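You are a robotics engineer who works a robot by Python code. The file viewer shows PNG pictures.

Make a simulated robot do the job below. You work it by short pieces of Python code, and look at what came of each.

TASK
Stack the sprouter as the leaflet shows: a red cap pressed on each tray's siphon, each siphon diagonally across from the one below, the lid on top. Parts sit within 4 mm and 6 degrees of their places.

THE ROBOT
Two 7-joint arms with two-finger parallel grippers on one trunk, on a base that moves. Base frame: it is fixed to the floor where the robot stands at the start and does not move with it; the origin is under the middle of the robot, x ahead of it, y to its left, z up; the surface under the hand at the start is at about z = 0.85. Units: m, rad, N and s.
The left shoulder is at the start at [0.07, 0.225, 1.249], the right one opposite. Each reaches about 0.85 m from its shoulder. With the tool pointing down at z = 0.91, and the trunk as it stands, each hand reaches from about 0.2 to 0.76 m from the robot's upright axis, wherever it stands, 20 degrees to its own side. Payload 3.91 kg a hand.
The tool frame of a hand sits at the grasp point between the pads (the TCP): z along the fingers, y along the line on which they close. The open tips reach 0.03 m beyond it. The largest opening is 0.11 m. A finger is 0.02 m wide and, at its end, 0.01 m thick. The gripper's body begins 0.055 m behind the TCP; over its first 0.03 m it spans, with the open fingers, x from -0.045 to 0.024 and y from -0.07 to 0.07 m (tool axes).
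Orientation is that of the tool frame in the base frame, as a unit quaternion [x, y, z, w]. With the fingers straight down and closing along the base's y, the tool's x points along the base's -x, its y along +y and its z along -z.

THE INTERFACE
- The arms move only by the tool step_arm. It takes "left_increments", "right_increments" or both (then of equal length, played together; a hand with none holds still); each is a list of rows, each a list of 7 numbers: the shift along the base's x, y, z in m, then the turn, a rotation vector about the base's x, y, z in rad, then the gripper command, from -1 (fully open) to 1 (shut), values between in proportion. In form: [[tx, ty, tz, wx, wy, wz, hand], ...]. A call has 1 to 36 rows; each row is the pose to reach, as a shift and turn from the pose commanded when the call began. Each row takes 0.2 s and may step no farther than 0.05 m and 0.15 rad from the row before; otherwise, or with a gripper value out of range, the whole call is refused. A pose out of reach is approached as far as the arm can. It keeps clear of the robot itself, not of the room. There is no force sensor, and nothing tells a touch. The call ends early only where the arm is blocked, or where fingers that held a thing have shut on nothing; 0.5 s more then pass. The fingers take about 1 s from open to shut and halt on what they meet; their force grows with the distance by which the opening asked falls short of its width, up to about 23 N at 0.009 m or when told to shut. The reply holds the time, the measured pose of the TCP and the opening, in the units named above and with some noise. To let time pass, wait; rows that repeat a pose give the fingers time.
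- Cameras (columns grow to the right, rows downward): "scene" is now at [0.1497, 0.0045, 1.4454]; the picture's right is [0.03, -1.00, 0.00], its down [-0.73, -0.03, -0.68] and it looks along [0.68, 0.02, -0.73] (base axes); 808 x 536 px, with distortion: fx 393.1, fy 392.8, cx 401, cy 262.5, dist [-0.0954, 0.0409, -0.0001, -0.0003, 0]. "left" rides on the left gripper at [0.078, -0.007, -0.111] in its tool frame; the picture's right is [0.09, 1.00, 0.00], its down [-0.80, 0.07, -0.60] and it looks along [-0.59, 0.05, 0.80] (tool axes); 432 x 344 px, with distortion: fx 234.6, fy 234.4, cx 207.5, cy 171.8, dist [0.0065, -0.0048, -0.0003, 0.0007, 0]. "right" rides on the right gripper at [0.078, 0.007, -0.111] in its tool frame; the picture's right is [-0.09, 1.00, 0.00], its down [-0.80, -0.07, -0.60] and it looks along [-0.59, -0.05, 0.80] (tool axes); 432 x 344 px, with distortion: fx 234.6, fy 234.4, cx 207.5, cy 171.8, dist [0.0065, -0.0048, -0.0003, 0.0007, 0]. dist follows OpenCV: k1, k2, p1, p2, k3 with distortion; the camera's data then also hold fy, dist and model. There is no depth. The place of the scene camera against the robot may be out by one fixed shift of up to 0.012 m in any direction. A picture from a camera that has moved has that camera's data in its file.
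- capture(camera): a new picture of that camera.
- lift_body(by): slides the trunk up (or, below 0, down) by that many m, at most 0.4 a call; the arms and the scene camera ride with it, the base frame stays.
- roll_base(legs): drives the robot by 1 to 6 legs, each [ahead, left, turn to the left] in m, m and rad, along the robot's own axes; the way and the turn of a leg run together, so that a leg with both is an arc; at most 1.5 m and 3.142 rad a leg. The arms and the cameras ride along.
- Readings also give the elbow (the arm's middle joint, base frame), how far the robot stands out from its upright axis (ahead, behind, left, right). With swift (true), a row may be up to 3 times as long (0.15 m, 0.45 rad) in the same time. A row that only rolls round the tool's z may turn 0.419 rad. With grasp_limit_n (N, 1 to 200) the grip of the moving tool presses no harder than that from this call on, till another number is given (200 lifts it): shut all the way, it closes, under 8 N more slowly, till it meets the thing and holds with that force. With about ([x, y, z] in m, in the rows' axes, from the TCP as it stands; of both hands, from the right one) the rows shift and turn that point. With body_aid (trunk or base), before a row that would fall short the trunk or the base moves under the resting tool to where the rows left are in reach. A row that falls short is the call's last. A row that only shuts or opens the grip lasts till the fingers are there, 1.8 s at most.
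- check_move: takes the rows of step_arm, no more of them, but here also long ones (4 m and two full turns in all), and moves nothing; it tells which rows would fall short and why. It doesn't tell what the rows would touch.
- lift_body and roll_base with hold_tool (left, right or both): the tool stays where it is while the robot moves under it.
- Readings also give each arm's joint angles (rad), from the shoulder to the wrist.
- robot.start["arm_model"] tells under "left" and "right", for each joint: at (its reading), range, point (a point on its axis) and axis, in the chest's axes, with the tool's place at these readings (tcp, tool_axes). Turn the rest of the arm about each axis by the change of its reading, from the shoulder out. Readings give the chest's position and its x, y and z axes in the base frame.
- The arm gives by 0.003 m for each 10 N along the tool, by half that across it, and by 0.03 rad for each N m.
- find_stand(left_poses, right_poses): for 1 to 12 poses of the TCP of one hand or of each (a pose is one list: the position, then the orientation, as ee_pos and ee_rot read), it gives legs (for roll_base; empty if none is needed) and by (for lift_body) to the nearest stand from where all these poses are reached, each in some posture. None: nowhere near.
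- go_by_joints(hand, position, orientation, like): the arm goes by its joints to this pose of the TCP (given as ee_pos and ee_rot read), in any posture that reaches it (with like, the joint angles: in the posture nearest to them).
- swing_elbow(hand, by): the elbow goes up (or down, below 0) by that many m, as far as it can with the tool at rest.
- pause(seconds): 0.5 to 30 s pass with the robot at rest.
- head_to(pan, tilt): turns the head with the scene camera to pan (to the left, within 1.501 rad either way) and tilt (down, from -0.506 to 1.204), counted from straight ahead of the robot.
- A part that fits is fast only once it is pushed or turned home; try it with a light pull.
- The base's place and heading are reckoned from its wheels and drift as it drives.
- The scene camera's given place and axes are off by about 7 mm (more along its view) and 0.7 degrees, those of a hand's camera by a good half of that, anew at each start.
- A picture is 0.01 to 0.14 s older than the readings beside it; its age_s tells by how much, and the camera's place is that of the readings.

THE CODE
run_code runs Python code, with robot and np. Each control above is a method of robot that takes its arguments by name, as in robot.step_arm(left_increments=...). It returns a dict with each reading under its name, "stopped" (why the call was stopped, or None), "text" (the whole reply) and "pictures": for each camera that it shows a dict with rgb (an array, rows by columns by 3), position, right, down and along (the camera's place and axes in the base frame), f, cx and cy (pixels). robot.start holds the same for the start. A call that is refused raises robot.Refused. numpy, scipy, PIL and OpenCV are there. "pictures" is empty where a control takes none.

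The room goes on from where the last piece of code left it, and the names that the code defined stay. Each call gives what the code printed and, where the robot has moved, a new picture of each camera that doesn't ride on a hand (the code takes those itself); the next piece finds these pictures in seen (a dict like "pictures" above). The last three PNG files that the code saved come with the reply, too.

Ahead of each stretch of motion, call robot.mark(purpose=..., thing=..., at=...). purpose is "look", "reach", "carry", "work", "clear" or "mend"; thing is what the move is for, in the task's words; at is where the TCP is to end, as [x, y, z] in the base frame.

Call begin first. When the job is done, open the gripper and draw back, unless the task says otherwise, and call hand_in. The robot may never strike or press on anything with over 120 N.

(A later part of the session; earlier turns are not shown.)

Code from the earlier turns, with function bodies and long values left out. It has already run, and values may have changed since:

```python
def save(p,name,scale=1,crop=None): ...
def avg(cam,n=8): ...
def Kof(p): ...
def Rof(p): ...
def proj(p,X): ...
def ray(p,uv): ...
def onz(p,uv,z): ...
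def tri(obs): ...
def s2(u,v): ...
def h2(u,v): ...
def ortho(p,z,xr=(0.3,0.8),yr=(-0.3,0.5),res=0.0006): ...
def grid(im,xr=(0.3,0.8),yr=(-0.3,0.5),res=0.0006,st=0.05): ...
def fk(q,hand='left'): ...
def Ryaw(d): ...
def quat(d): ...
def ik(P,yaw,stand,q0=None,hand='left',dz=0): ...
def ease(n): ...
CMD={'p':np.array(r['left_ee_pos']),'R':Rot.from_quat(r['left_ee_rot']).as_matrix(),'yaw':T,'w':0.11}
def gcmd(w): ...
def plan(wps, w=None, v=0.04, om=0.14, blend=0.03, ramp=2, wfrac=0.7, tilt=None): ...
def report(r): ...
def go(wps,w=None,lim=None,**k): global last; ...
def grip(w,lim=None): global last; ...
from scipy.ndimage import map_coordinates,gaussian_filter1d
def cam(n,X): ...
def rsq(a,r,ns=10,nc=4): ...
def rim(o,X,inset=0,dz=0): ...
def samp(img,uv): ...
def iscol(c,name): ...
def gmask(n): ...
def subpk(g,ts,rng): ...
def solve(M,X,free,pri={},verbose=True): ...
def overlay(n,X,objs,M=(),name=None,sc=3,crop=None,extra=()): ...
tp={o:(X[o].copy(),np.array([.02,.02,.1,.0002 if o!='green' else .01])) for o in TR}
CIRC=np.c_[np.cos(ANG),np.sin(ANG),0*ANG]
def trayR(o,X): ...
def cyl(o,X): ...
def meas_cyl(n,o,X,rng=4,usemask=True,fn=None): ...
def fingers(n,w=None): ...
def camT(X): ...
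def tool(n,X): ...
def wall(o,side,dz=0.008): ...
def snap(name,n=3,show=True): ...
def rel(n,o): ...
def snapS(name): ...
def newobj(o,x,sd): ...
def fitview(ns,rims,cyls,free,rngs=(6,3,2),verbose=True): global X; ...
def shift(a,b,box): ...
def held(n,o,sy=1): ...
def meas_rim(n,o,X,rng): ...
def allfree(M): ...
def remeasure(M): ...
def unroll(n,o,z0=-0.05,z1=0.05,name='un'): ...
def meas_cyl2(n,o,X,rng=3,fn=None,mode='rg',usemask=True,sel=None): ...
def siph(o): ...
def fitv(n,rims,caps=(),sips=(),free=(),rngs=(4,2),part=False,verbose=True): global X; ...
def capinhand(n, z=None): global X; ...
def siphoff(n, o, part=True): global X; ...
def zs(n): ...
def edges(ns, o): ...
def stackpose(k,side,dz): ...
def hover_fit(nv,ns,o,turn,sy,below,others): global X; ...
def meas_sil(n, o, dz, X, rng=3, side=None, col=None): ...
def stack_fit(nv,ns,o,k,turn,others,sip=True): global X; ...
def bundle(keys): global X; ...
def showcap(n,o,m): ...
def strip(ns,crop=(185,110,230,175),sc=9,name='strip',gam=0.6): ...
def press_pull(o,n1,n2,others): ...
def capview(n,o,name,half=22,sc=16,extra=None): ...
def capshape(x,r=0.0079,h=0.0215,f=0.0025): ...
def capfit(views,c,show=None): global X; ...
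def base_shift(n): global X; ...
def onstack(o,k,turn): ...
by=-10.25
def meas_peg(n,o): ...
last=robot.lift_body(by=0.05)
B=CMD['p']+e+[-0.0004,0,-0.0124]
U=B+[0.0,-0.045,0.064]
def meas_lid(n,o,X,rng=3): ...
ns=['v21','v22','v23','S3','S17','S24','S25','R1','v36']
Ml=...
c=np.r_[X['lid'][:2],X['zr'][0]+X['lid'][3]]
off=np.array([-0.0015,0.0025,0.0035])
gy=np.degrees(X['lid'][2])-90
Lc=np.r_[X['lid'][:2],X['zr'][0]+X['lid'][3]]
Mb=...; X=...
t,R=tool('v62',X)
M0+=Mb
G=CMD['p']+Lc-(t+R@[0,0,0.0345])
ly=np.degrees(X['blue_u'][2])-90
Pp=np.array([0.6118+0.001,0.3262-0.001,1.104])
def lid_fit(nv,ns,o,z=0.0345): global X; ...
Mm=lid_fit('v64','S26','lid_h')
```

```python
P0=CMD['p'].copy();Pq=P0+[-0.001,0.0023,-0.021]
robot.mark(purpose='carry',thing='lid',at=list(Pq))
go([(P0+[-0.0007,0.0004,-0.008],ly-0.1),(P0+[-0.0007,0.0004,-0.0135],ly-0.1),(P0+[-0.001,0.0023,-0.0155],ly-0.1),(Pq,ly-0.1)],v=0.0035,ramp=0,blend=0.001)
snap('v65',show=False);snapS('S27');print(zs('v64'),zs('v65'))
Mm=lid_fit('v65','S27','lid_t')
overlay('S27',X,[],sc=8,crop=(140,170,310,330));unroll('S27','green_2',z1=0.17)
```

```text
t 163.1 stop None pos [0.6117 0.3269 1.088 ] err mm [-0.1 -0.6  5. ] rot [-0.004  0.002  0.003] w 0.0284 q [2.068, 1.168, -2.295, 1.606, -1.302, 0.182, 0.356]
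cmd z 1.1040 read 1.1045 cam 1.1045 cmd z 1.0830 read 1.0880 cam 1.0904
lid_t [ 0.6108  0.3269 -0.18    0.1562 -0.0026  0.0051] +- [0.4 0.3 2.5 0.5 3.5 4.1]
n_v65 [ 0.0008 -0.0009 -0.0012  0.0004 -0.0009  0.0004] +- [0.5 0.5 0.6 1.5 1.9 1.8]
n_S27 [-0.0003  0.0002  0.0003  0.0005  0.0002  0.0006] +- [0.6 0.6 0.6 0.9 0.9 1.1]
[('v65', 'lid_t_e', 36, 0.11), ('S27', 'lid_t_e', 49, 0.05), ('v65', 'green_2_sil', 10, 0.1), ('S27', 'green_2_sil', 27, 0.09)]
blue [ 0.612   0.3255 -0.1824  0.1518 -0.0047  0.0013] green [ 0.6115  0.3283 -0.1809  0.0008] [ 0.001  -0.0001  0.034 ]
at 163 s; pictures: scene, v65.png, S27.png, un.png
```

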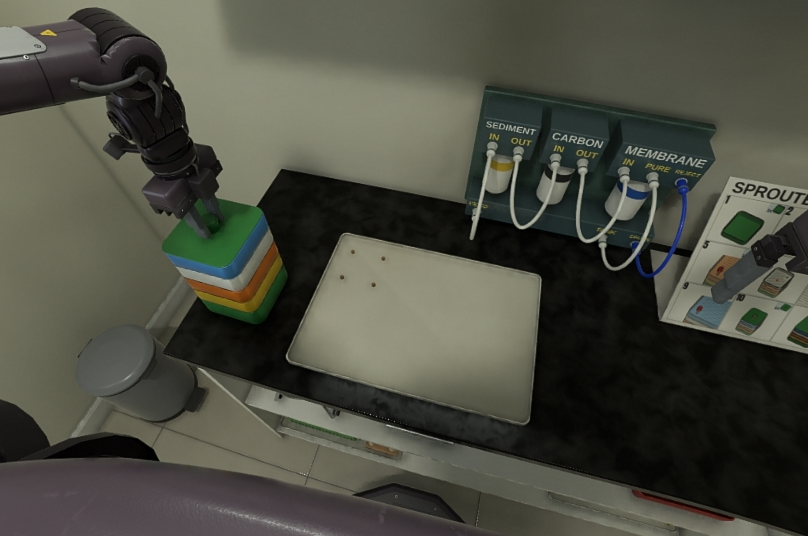

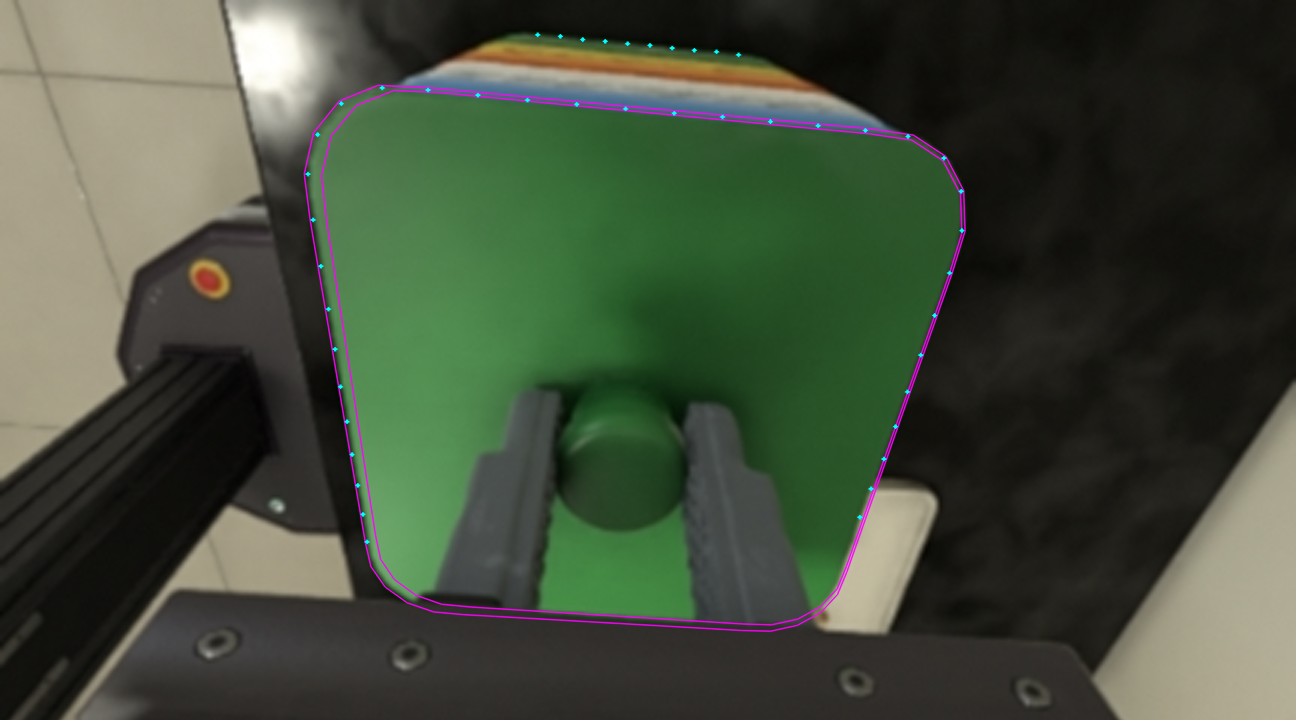

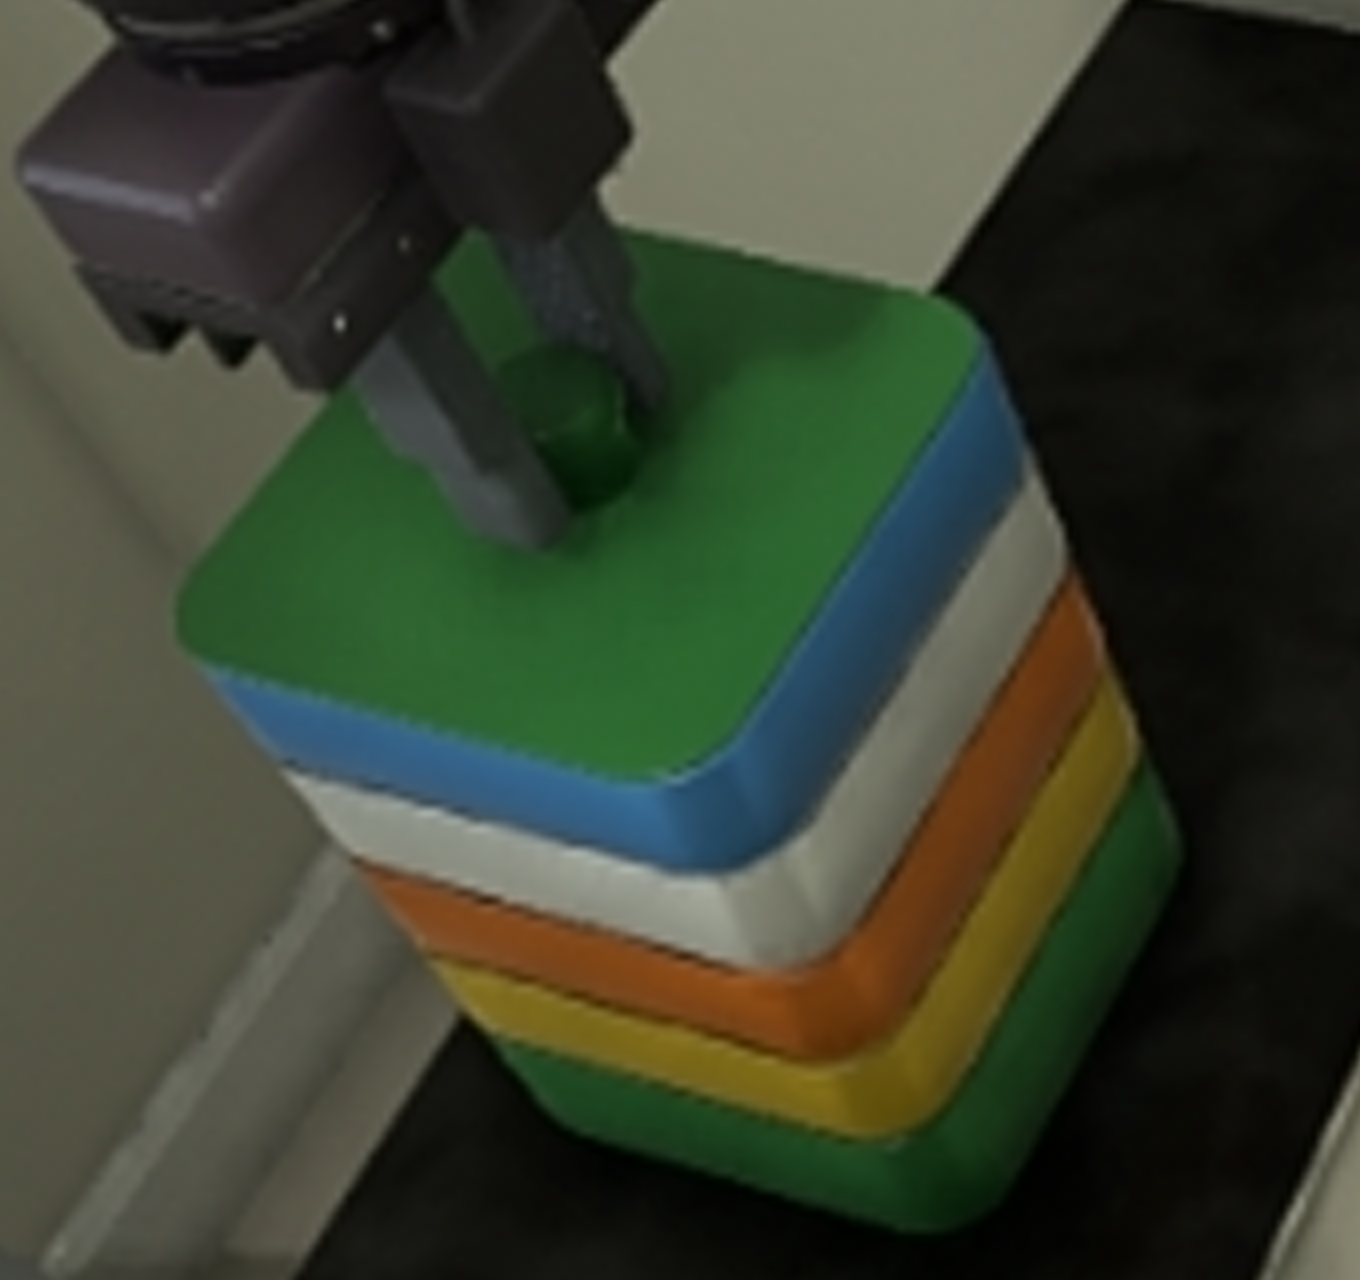

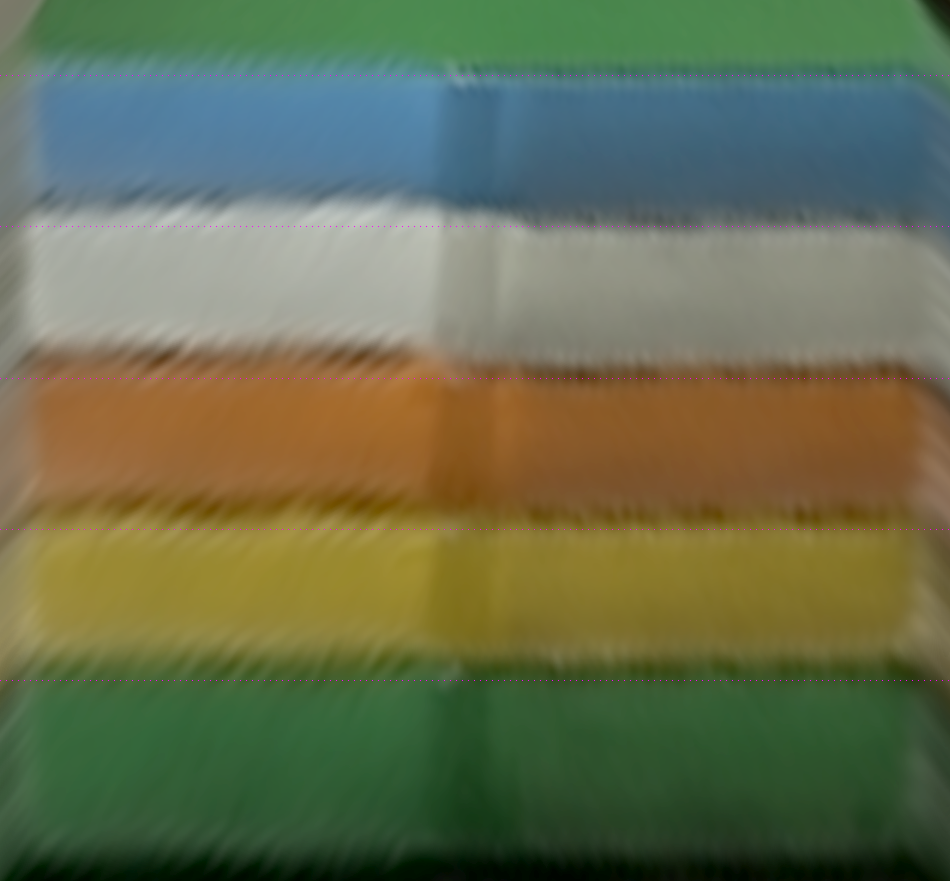

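```python
E=np.array([0.55,0.17,1.17])
robot.mark(purpose='clear',thing='lid',at=list(E))
go([(Pq+[0,0,0.004],ly-0.1)],v=0.004,ramp=0)
grip(0.05)
go([(Pq+[0,0,0.06],ly),(E,ly)],w=0.11,v=0.035,blend=0.025)
snap('v66',show=False);snapS('S28')
newobj('lid_f',X['lid_t'],[.003,.003,.03,.0005,.004,.004])
for rng in(3,2):
    Mm=[meas_lid('S28','lid_f',X,rng),meas_sil('S28','green_2',-0.043,X,rng)];X=solve(Mm,X,['lid_f','n_S28'],tp,verbose=rng==2)
print(X['green_2'],X['green'])
overlay('S28',X,[],sc=7,crop=(140,170,310,330));unroll('S28','green_2',z1=0.17)
```

```text
t 163.9 stop None pos [0.6118 0.327  1.0898] err mm [ 0.  -0.5  2.8] rot [-0.004  0.002  0.003] w 0.0284 q [2.072, 1.171, -2.293, 1.609, -1.306, 0.18, 0.358]
t 164.6 stop None pos [0.6116 0.3268 1.0882] err mm [-0.2 -0.7  1.2] rot [-0.004  0.002  0.003] w 0.0494 q [2.072, 1.175, -2.295, 1.613, -1.306, 0.178, 0.358]
t 167.5 stop None pos [0.5522 0.1711 1.1693] err mm [ 2.2  1.1 -0.7] rot [-0.003  0.     0.001] w 0.1103 q [2.258, 0.986, -2.201, 2.033, -1.374, 0.305, 0.927]
lid_f [ 0.6116  0.3265 -0.1822  0.1562 -0.0022  0.0058] +- [0.5 0.6 6.1 0.5 3.1 3.2]
n_S28 [-0.0002  0.0001 -0.      0.0003  0.0005  0.0005] +- [0.6 0.6 0.7 0.9 0.9 1.2]
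[('S28', 'lid_f_e', 40, 0.07), ('S28', 'green_2_sil', 27, 0.09)]
[ 0.6115  0.3283 -0.1809  0.0008] [ 0.6128  0.3282 -0.1845  0.0009]
at 168 s; pictures: scene, S28.png, un.png
```

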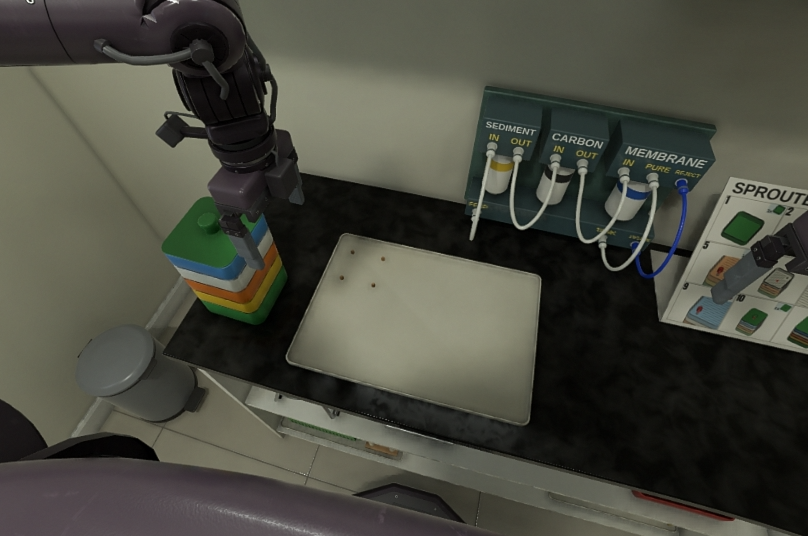

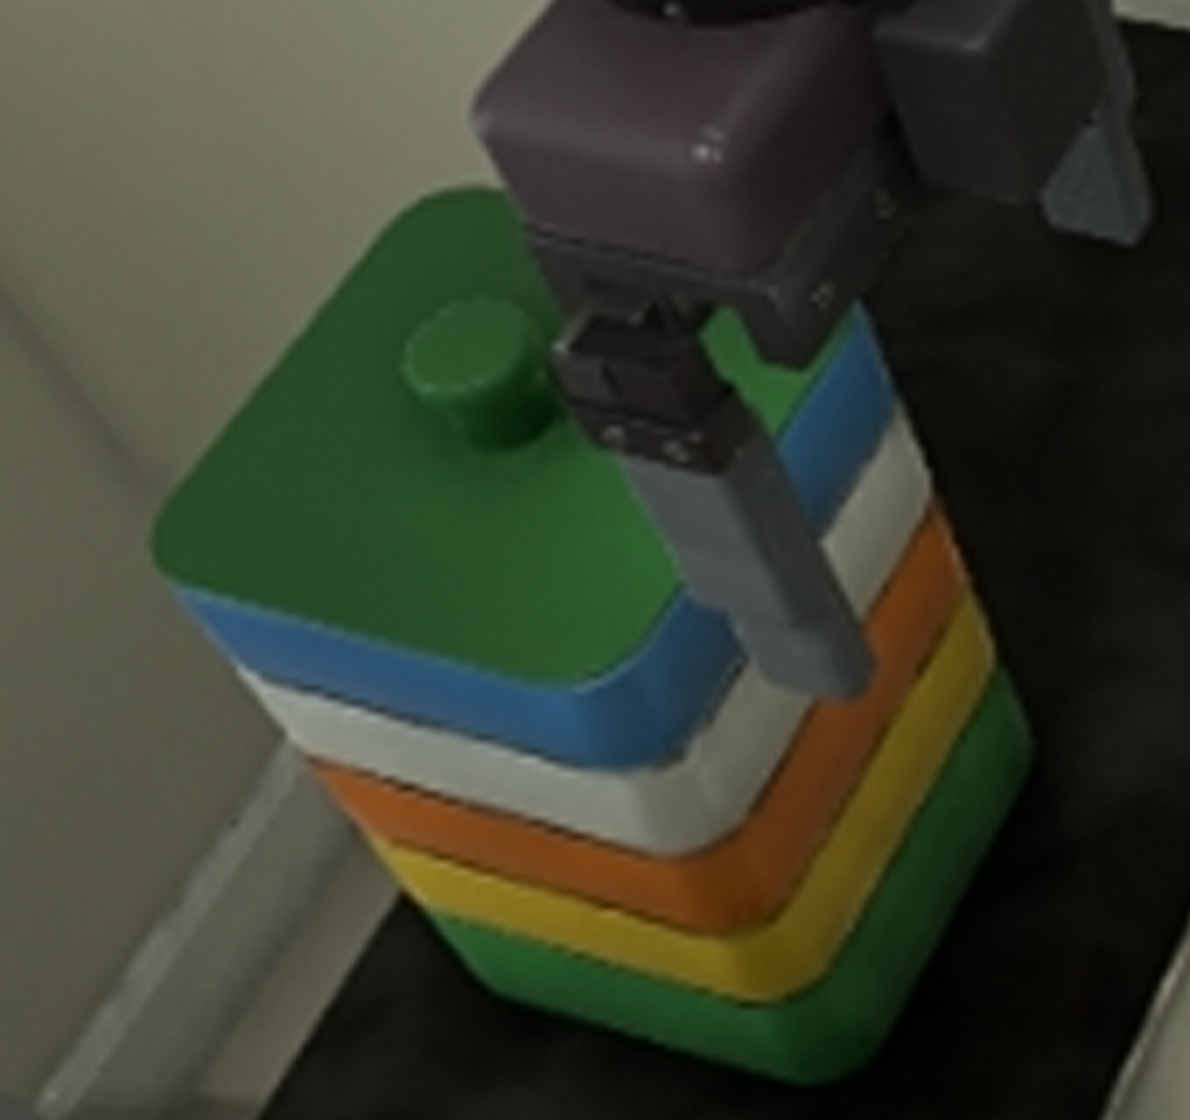

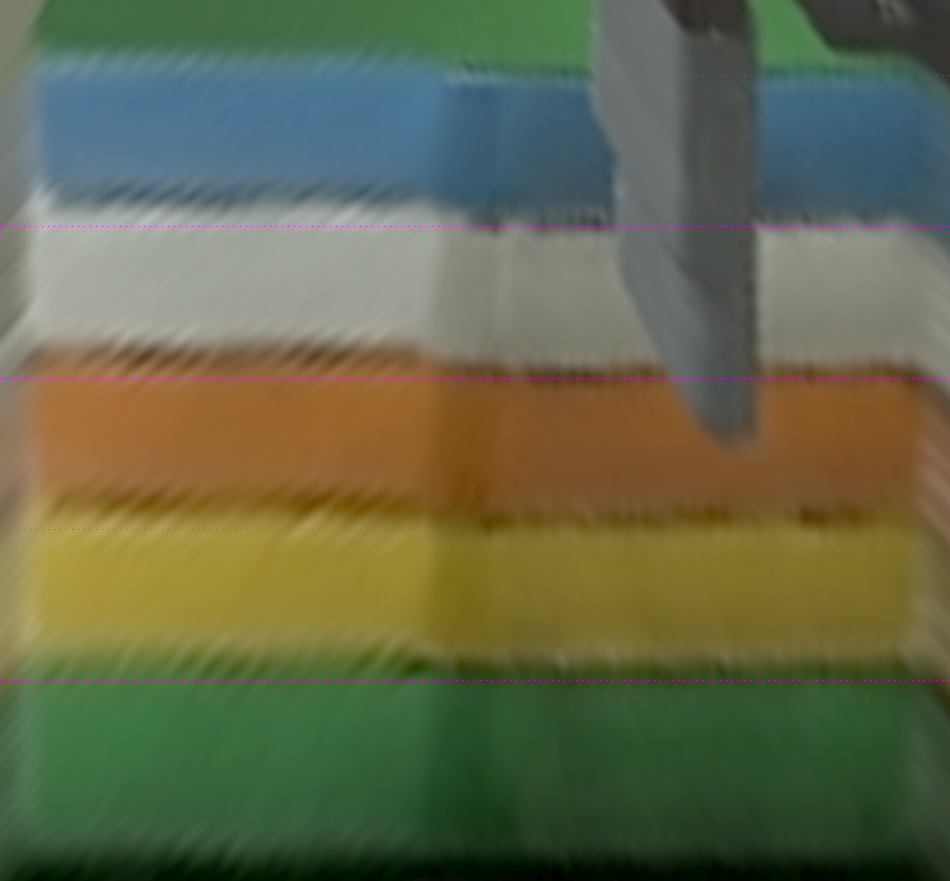

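Request:
hand_in()

```text
Handed in.
```

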